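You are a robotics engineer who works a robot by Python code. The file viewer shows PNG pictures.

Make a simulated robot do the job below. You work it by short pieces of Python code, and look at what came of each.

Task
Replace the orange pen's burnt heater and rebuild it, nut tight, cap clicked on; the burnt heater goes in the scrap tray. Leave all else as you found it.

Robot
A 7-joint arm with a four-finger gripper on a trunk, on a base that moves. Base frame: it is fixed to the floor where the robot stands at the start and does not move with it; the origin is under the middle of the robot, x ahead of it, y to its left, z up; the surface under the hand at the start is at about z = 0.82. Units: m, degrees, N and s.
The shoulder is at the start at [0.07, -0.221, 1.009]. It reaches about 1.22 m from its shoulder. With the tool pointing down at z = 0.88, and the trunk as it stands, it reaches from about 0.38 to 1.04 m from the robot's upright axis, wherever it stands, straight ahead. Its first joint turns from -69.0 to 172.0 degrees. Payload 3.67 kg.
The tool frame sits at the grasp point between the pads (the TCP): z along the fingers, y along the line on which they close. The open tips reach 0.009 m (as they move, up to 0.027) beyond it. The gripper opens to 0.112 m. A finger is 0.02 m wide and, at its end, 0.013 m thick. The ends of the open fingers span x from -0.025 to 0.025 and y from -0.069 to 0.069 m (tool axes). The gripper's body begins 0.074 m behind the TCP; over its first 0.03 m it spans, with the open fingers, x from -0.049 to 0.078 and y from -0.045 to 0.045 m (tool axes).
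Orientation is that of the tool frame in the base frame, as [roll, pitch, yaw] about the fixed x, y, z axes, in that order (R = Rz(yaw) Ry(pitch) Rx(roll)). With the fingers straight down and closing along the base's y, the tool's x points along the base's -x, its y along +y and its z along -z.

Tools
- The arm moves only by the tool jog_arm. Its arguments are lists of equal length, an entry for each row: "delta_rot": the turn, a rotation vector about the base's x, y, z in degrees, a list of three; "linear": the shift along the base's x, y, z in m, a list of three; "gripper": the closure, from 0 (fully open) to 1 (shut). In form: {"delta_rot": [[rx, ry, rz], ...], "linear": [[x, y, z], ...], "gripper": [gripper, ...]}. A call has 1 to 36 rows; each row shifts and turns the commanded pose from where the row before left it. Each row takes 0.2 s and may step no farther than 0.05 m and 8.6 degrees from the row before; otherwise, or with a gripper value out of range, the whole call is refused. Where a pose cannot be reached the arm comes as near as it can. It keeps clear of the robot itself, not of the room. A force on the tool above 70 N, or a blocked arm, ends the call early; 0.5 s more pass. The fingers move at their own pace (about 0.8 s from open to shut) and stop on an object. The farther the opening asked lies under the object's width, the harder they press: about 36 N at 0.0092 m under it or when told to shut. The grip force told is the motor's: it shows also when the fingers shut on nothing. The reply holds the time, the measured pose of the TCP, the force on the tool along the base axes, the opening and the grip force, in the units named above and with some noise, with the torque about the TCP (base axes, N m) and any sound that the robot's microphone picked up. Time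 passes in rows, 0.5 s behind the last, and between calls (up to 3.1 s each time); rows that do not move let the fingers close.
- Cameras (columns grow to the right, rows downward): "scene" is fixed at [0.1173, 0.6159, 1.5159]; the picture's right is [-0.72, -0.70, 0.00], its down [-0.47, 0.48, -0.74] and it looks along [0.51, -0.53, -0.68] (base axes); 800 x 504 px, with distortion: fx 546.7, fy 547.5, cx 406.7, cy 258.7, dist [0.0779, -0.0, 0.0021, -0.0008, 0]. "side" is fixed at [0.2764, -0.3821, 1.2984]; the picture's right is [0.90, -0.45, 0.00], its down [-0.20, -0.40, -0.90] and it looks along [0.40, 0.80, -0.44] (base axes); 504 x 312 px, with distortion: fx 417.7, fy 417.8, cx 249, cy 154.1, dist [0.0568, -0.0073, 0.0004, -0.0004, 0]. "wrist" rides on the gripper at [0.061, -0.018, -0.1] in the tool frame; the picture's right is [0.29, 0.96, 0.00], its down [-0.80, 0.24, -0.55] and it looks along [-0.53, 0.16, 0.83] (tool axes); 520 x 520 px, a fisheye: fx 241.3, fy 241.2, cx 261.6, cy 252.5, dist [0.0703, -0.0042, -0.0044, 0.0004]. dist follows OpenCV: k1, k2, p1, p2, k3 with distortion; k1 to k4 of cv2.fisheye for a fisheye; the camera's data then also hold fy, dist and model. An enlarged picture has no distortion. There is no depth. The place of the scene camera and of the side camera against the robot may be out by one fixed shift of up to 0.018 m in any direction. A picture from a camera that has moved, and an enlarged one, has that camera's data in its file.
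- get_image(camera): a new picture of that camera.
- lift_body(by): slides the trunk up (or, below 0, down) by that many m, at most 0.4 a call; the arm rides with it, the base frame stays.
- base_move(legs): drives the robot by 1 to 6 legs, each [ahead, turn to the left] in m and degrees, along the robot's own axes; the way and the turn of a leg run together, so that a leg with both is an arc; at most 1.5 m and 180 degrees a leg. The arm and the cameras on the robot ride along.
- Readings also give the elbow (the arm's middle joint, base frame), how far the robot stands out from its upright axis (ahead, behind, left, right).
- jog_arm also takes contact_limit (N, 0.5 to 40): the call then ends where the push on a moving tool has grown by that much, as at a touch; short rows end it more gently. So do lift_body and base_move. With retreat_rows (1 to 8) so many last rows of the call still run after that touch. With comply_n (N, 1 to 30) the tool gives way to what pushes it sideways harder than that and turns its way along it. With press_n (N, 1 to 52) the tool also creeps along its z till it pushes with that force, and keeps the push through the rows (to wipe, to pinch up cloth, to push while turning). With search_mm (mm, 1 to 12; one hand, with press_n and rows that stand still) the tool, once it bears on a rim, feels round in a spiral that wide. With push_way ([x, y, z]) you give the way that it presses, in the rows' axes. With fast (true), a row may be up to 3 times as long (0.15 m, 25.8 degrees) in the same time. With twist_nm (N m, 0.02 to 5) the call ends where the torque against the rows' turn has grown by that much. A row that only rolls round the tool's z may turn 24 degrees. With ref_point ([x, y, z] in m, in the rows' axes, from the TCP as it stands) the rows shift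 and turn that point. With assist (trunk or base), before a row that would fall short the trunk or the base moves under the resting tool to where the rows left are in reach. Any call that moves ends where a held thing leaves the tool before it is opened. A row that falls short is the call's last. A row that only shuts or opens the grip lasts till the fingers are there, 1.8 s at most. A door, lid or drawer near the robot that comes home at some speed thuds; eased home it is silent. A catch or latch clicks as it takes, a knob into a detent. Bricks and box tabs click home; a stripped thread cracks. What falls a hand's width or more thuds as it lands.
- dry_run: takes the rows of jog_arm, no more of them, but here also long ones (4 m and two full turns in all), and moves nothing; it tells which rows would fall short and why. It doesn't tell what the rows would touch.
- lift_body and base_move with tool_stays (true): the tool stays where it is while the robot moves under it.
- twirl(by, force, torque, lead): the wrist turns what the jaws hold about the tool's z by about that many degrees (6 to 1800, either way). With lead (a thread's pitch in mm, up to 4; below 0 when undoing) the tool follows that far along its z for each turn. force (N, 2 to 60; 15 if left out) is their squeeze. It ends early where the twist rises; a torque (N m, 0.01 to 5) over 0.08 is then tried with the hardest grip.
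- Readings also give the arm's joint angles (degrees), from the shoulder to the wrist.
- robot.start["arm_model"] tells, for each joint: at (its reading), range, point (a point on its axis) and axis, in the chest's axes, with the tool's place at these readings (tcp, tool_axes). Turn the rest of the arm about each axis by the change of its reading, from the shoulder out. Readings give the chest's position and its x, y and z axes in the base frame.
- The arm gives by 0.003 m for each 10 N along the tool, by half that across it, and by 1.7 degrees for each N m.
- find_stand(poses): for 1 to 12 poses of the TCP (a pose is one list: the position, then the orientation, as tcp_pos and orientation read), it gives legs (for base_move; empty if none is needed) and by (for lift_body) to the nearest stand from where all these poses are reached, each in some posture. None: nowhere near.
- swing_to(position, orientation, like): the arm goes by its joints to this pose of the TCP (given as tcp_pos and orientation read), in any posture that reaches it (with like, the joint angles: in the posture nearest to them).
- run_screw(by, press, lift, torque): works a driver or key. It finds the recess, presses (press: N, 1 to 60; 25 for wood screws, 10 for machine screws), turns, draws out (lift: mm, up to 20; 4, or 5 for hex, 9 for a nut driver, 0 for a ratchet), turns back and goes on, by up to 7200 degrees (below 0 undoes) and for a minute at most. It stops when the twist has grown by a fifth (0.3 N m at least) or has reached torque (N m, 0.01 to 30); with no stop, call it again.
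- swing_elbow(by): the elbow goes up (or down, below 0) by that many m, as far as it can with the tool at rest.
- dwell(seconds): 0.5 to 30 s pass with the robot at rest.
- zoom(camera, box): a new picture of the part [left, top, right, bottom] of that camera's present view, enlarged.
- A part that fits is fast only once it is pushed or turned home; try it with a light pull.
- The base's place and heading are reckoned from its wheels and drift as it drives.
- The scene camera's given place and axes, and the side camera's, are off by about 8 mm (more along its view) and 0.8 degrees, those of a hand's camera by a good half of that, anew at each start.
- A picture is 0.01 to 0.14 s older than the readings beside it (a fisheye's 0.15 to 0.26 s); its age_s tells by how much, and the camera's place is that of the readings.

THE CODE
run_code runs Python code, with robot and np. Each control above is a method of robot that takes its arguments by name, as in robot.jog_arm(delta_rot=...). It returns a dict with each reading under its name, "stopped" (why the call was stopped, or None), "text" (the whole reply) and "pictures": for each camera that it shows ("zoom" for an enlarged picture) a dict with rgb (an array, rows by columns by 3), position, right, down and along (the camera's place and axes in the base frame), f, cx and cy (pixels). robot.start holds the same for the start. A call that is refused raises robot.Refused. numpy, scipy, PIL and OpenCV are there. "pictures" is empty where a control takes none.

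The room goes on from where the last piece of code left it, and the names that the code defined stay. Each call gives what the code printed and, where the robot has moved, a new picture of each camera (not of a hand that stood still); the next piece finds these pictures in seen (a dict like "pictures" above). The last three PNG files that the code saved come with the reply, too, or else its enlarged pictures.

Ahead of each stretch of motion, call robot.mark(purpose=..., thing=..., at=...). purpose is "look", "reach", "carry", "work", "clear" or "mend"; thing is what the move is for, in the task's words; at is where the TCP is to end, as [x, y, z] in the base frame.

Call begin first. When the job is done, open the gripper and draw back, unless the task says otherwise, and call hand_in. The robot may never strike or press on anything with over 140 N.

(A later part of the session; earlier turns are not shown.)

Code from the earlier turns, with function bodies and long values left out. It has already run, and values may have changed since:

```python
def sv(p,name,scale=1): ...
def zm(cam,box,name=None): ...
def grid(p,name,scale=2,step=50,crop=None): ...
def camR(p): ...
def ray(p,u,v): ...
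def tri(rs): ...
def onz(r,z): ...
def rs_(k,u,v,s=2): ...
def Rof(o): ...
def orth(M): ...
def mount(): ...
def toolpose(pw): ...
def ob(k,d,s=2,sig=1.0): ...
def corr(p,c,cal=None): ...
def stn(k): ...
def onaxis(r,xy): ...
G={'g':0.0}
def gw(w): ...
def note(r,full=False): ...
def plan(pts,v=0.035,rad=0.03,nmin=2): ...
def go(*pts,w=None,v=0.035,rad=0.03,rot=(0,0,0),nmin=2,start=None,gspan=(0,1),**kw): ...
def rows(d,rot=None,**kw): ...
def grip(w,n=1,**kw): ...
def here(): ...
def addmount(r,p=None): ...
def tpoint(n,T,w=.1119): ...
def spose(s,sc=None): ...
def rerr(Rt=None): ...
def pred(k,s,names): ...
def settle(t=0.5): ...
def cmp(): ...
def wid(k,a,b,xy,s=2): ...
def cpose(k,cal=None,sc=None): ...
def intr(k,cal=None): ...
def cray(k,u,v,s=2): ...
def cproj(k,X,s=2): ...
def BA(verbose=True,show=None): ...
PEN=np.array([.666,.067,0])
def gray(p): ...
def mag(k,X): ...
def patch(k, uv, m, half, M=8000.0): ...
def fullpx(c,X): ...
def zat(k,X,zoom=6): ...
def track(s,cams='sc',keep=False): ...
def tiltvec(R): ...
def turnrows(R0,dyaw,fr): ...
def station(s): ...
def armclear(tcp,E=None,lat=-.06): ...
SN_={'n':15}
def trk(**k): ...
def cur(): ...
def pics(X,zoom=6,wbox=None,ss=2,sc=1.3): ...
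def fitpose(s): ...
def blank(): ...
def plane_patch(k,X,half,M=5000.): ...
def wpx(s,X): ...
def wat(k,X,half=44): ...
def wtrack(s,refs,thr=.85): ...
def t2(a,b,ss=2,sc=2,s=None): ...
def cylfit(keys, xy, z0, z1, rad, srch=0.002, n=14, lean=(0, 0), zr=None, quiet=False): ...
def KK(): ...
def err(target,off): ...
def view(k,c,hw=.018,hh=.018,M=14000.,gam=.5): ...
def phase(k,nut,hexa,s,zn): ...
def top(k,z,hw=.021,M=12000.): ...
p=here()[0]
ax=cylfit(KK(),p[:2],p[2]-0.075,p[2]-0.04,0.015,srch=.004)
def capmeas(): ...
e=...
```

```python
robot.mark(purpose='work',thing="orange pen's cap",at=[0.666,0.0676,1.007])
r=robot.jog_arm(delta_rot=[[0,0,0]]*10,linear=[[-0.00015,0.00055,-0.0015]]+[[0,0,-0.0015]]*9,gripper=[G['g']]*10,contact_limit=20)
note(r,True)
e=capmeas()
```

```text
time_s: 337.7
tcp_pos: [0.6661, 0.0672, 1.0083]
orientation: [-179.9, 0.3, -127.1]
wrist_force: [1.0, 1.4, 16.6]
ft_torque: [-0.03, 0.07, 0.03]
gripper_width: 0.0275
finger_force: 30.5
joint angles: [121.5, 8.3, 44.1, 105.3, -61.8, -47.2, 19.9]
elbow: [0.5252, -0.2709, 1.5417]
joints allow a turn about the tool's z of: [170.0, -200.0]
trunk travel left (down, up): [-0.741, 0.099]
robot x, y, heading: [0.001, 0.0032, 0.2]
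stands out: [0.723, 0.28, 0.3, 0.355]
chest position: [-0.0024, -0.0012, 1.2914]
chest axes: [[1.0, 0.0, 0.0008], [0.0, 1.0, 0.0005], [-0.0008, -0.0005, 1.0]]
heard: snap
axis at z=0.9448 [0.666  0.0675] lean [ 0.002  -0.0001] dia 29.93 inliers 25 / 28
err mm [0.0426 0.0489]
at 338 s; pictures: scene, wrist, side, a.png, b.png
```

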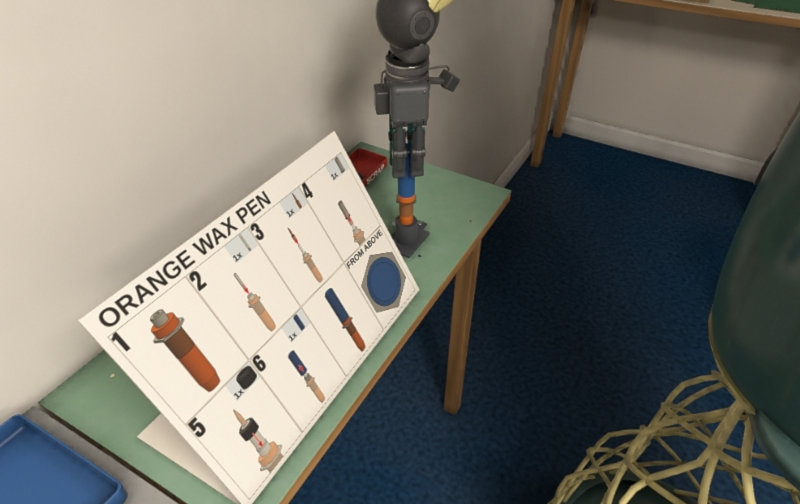

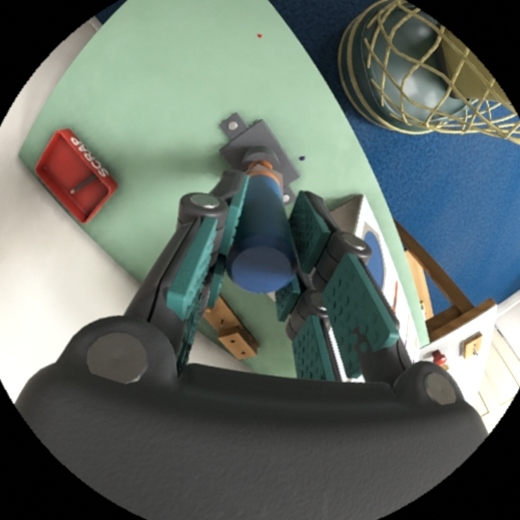

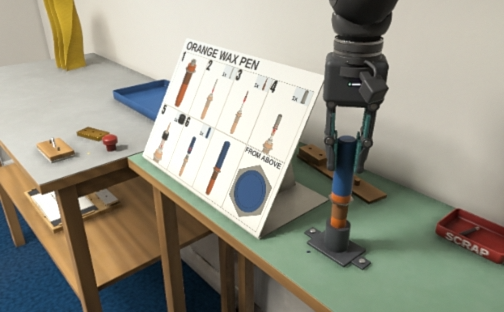

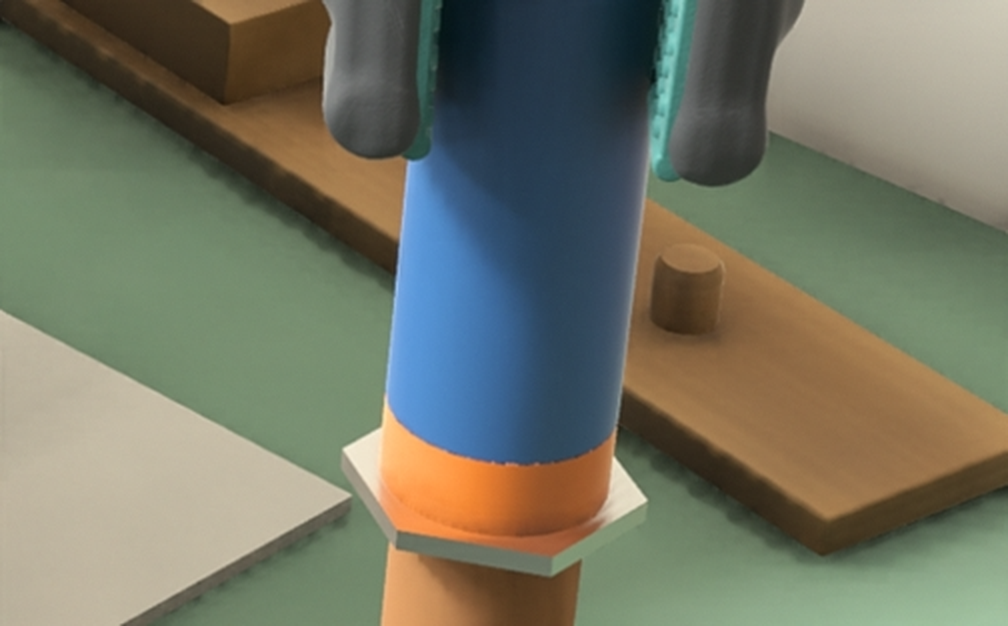

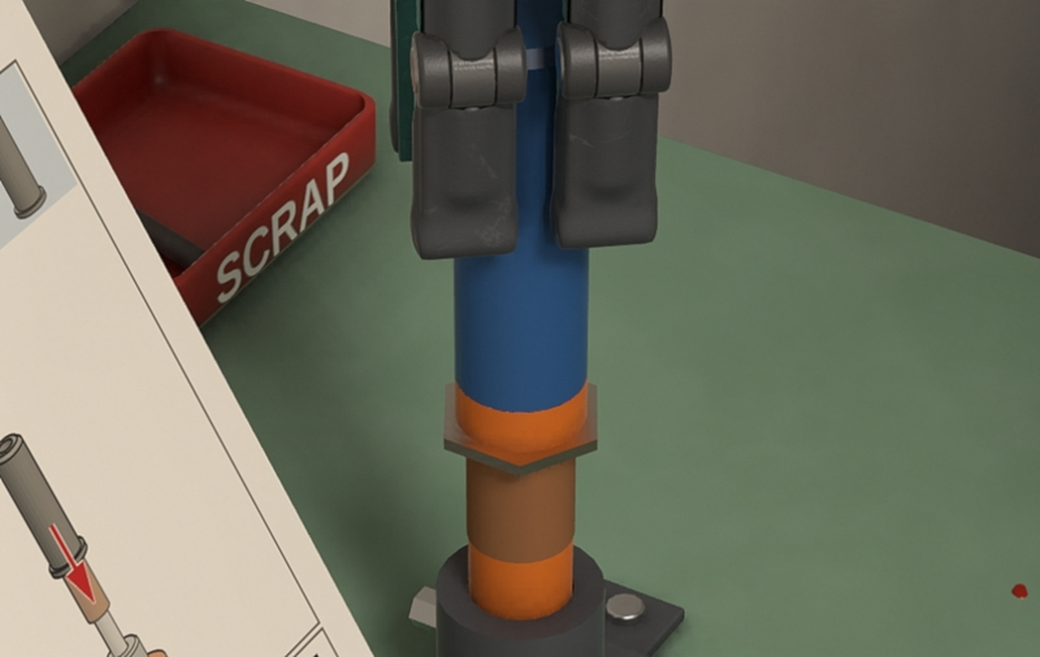

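```python
r=rows([[0,0,0.0018]]*3)
for i in range(3):
    fz=r['wrist_force'][2]
    if fz<-2.2: break
    dz=min(0.0012,(fz+3.0)*0.0003)
    r=rows([[0,0,dz],[0,0,0],[0,0,0]])
e=capmeas()
```

```text
time_s: 338.5 | tcp_pos: [0.666, 0.0672, 1.0083] | orientation: [-179.9, 0.3, -127.1] | wrist_force: [3.9, 0.3, 5.0] | ft_torque: [0.0, -0.02, 0.02] | gripper_width: 0.0275 | finger_force: 30.7 | joints allow a turn about the tool's z of: [170.0, -200.0]
time_s: 339.2 | tcp_pos: [0.666, 0.0672, 1.0083] | orientation: [-179.9, 0.5, -127.2] | wrist_force: [4.5, 1.7, 2.5] | mean force: [4.45, 1.08, 2.43] | ft_torque: [0.02, -0.04, 0.04] | gripper_width: 0.0275 | finger_force: 30.5 | joints allow a turn about the tool's z of: [170.0, -200.0]
time_s: 339.9 | tcp_pos: [0.666, 0.0673, 1.0083] | orientation: [-179.9, 0.3, -127.3] | wrist_force: [2.4, -1.1, -0.5] | mean force: [2.36, -0.93, 0.25] | ft_torque: [0.0, -0.04, 0.05] | gripper_width: 0.0275 | finger_force: 30.8 | joints allow a turn about the tool's z of: [170.0, -200.0]
time_s: 340.6 | tcp_pos: [0.6661, 0.0672, 1.0083] | orientation: [180.0, 0.3, -127.3] | wrist_force: [0.2, 0.1, 0.9] | mean force: [-0.05, -0.27, 0.62] | ft_torque: [0.01, 0.01, 0.02] | gripper_width: 0.0275 | finger_force: 30.7 | joints allow a turn about the tool's z of: [170.0, -200.0]
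axis at z=0.9448 [0.666  0.0675] lean [ 0.0021 -0.    ] dia 29.92 inliers 26 / 28
err mm [0.0464 0.0604]
at 341 s; pictures: scene, wrist, side, a.png, b.png
```

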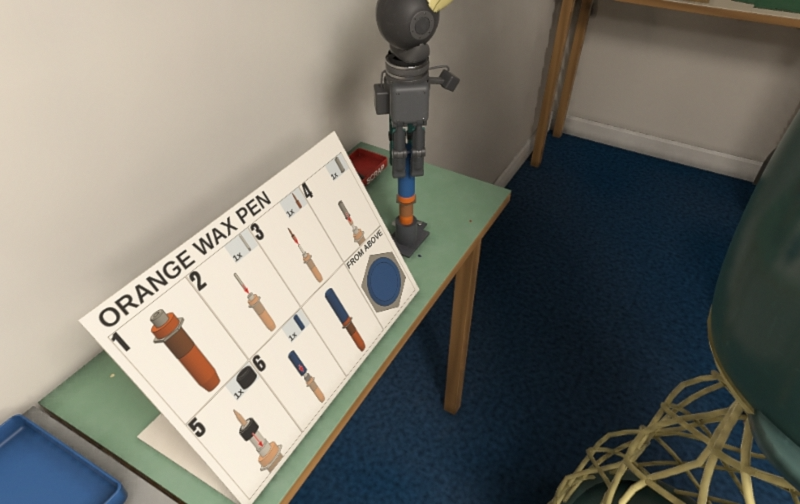

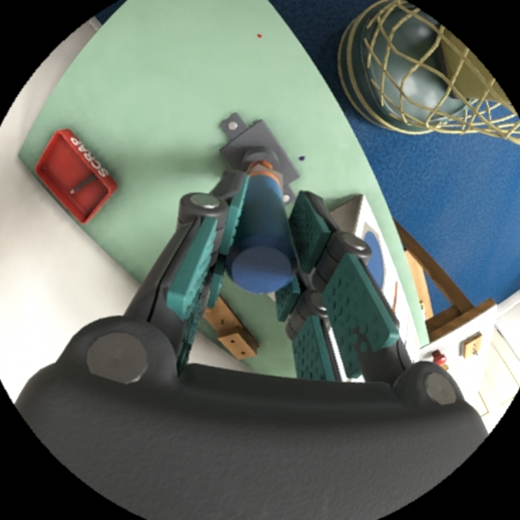

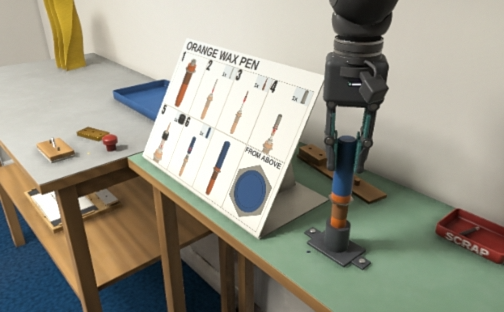

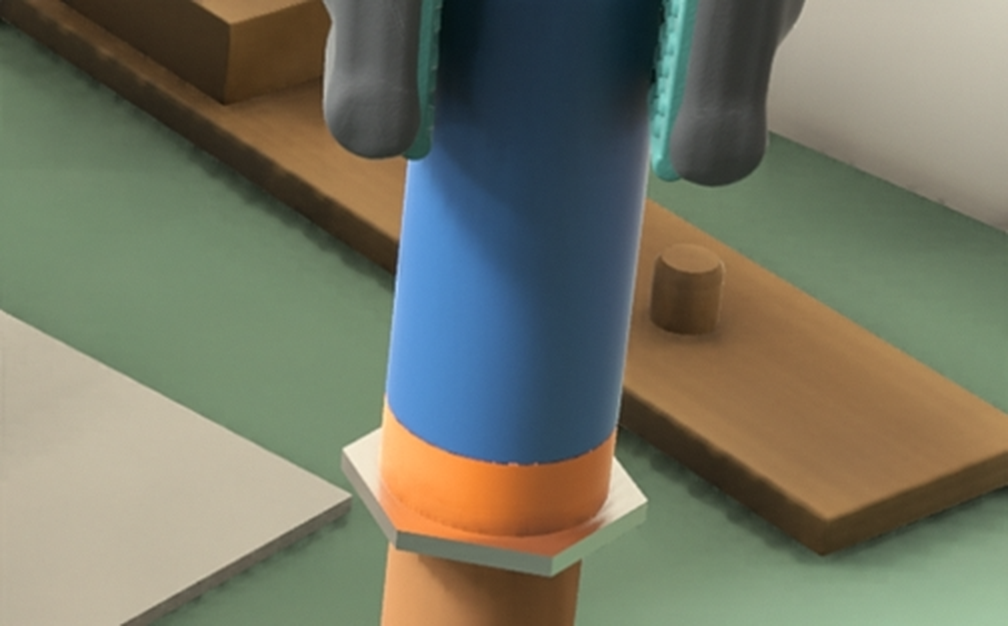

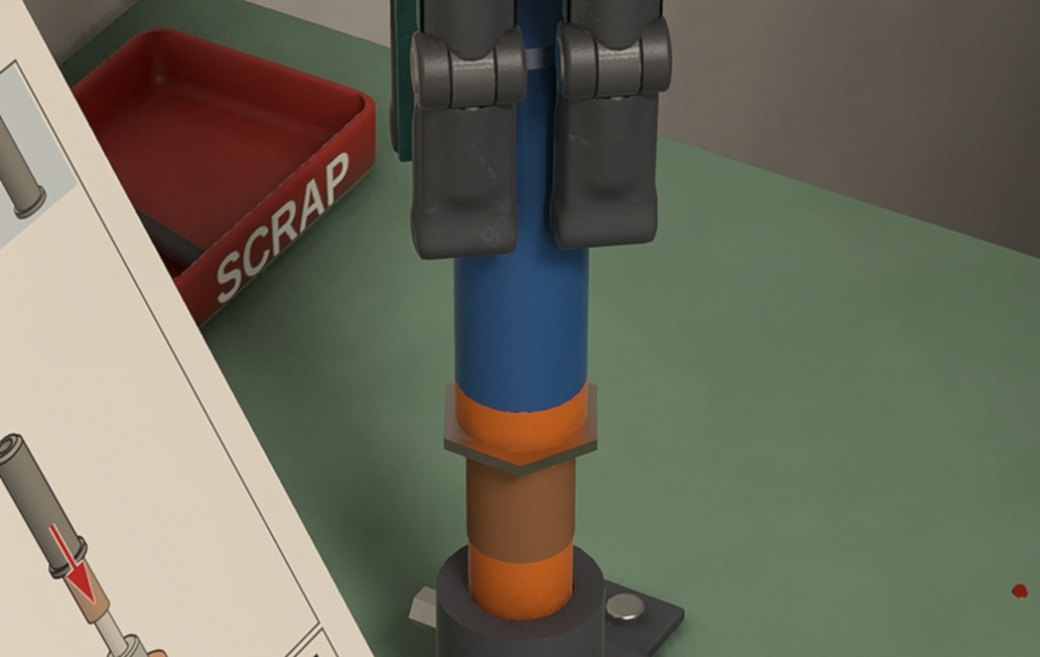

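```python
r=rows([[0,0,0.0014],[0,0,0],[0,0,0]])
print(r.keys())
```

```text
time_s: 341.3 | tcp_pos: [0.6661, 0.0673, 1.0083] | orientation: [-179.9, 0.3, -127.3] | wrist_force: [1.2, -1.1, -5.6] | mean force: [1.4, -0.48, -4.68] | ft_torque: [-0.02, -0.02, 0.04] | gripper_width: 0.0275 | finger_force: 30.9 | joints allow a turn about the tool's z of: [170.0, -200.0]
dict_keys(['stopped', 'text', 'time_s', 'tcp_pos', 'orientation', 'wrist_force', 'mean force', 'ft_torque', 'gripper_width', 'finger_force', 'joint angles', 'elbow', "joints allow a turn about the tool's z of", 'trunk travel left (down, up)', 'robot x, y, heading', 'stands out', 'chest position', 'chest axes', 'pictures'])
at 341 s; pictures: scene, wrist, side
```

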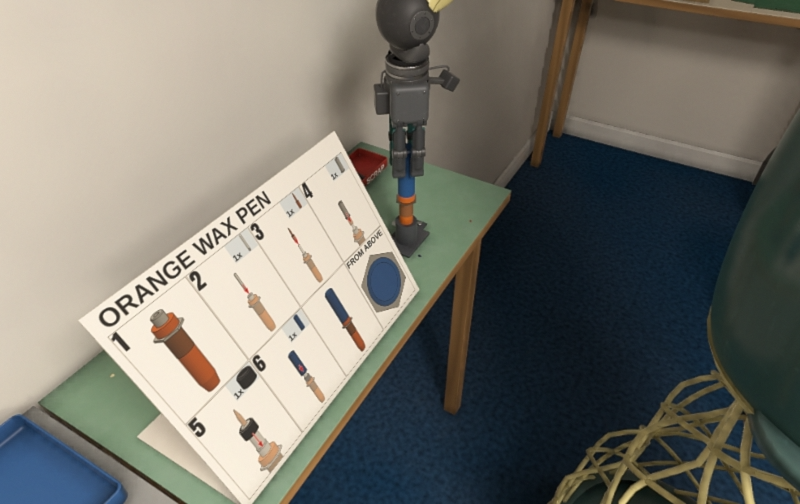

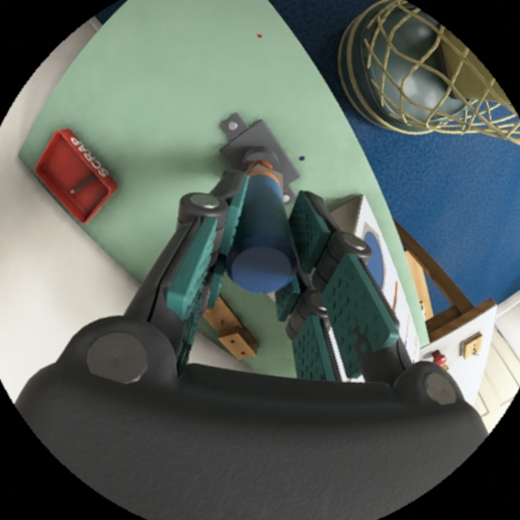

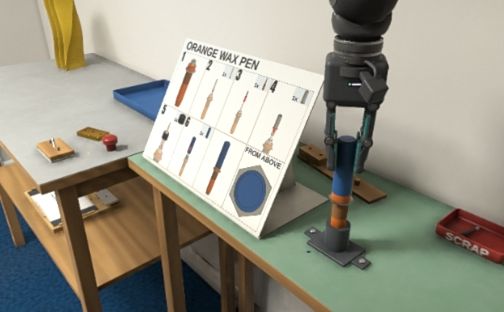

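```python
END=[0.62,-0.04,1.16]
p=here()[0]
d=plan([p,[p[0],p[1],1.12],END],0.03,0.04)
t=robot.dry_run(delta_rot=np.zeros_like(d).tolist(),linear=d.tolist(),gripper=[0.3]*len(d))['text']; print(t)
if 'every row' in t:
    robot.mark(purpose='clear',thing="orange pen's cap",at=END)
    r=grip(0.055)
    if r['gripper_width']>0.045:
        r=go([p[0],p[1],1.12],END,w=0.112,v=0.03,rad=0.04,start=p)
SN_['n']+=1; station(cur())
pics(np.array([0.70,0.06,0.93]),zoom=2.2)
```

```text
every row is in reach
time_s: 342.8 | tcp_pos: [0.6662, 0.0673, 1.0081] | orientation: [-179.9, 0.2, -127.2] | wrist_force: [0.7, -0.2, -0.6] | mean force: [0.16, -0.75, -0.22] | ft_torque: [-0.01, -0.01, -0.01] | gripper_width: 0.0543 | finger_force: 0.0 | joints allow a turn about the tool's z of: [170.0, -200.0]
time_s: 345.2 | tcp_pos: [0.6201, -0.0411, 1.1618] | orientation: [-179.9, 0.3, -127.2] | wrist_force: [0.5, -0.1, -0.4] | ft_torque: [0.01, 0.03, 0.0] | gripper_width: 0.1123 | finger_force: 0.2 | joints allow a turn about the tool's z of: [210.0, -190.0]
at 345 s; pictures: scene, wrist, side, a.png, b.png
```

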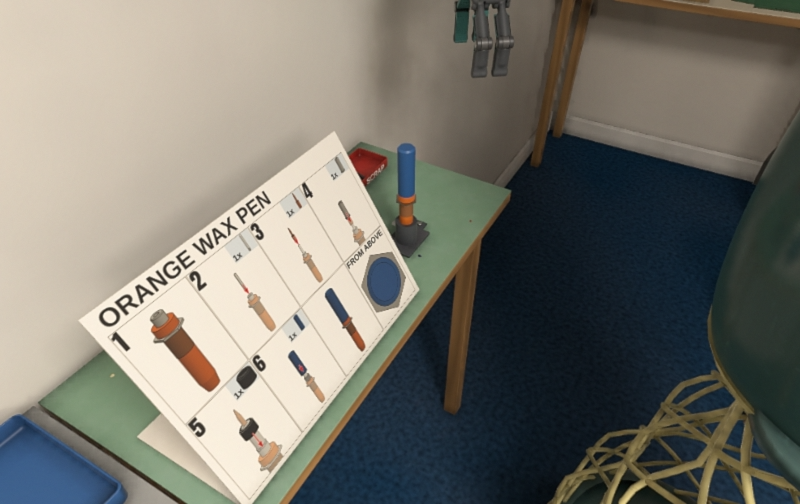

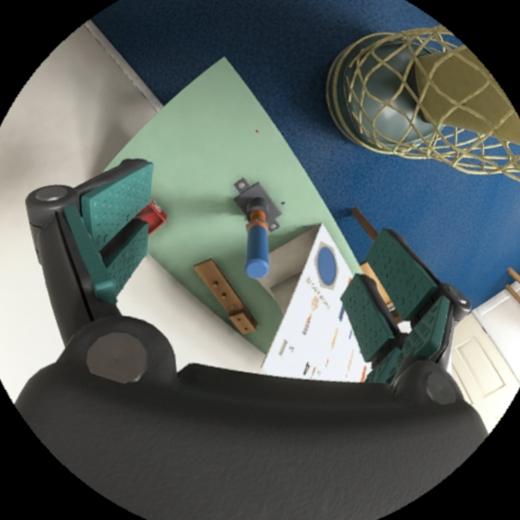

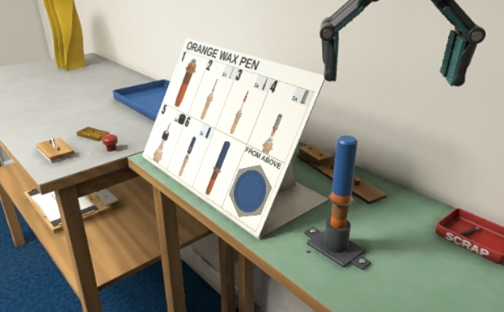

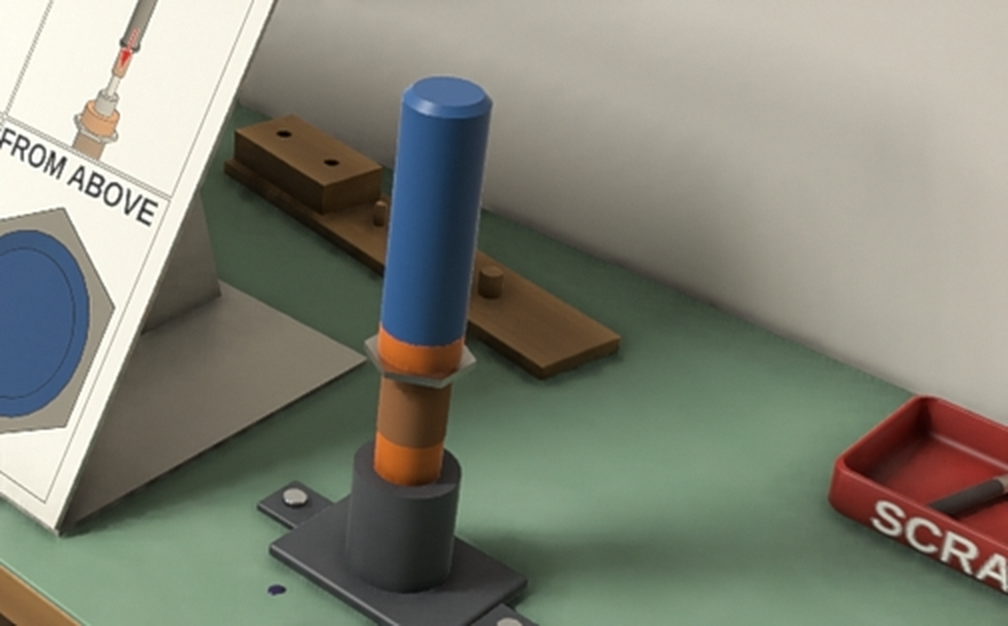

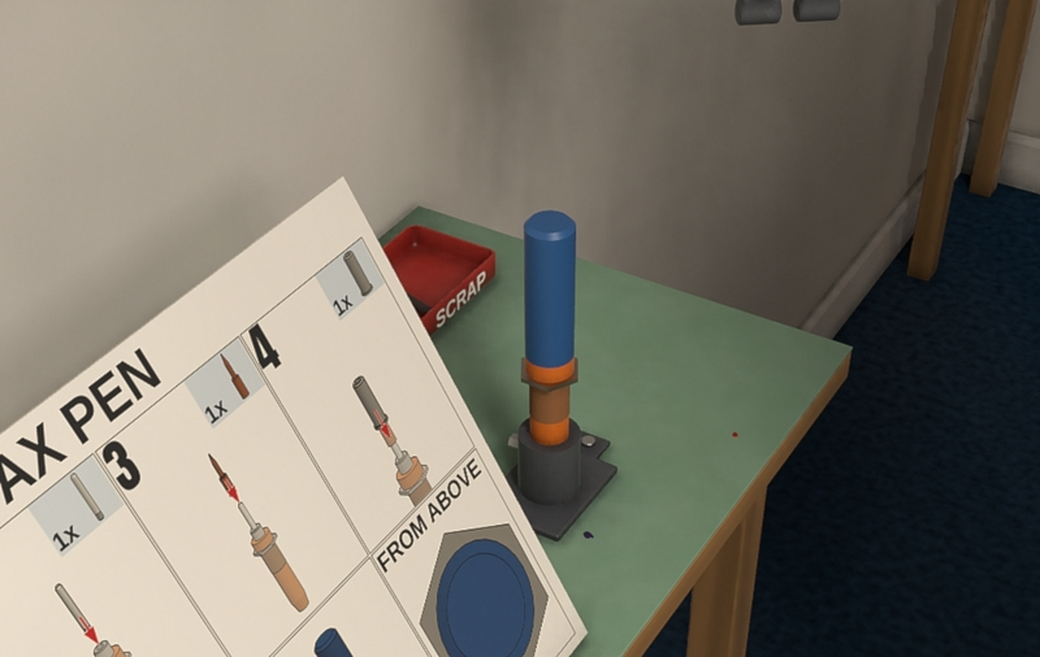

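```python
out=[]
for cam,box,s in (('side',(130,20,504,290),2),('scene',(300,110,520,280),3.4)):
    a=np.asarray(robot.start['pictures'][cam]['rgb']).astype(np.uint8); b=np.asarray(robot.get_image(camera=cam)['pictures'][cam]['rgb']).astype(np.uint8)
    c=np.hstack([x[box[1]:box[3],box[0]:box[2]] for x in (a,b)])
    sv(c,f'cmp_{cam}.png',s)
sv(zm('side',[420,195,504,265]),'tray.png',1.5)
```

```text
at 345 s; pictures: cmp_side.png, cmp_scene.png, tray.png
```

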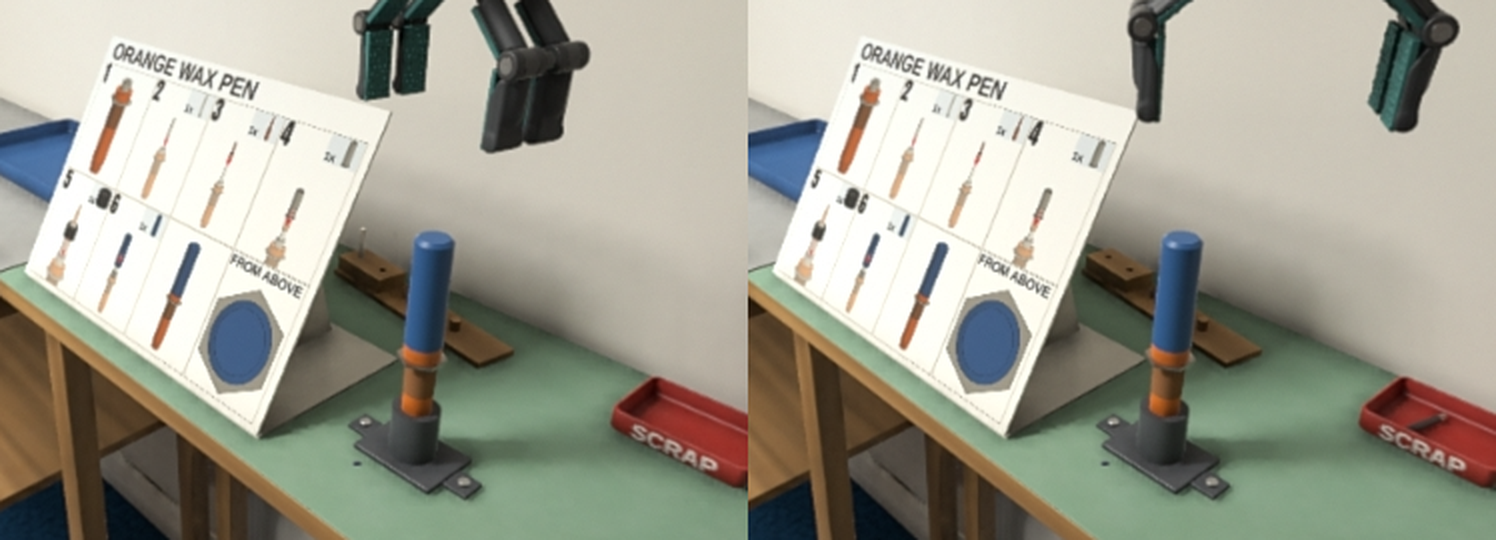

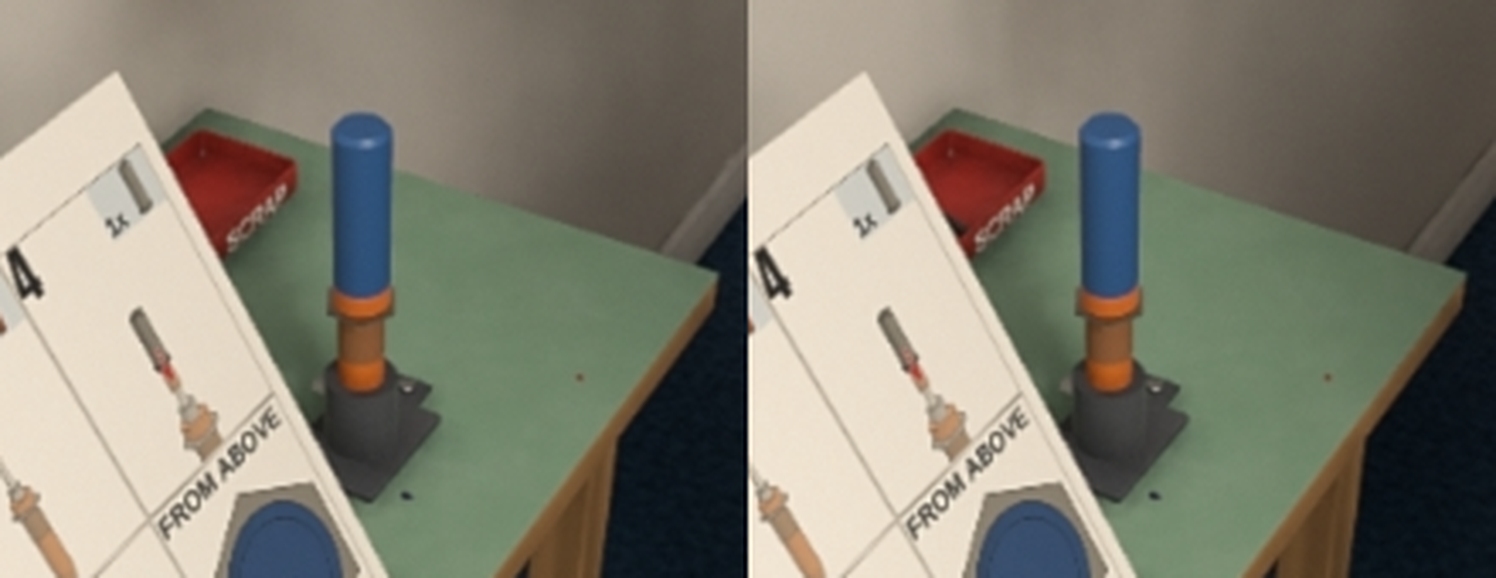

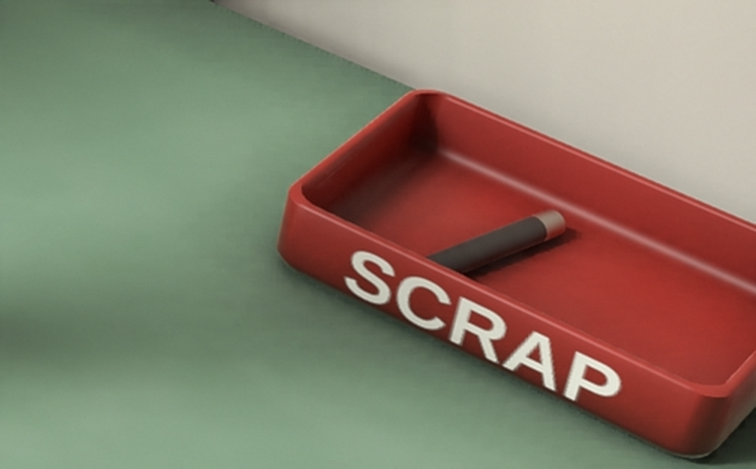

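Request:
hand_in()

```text
Handed in.
```

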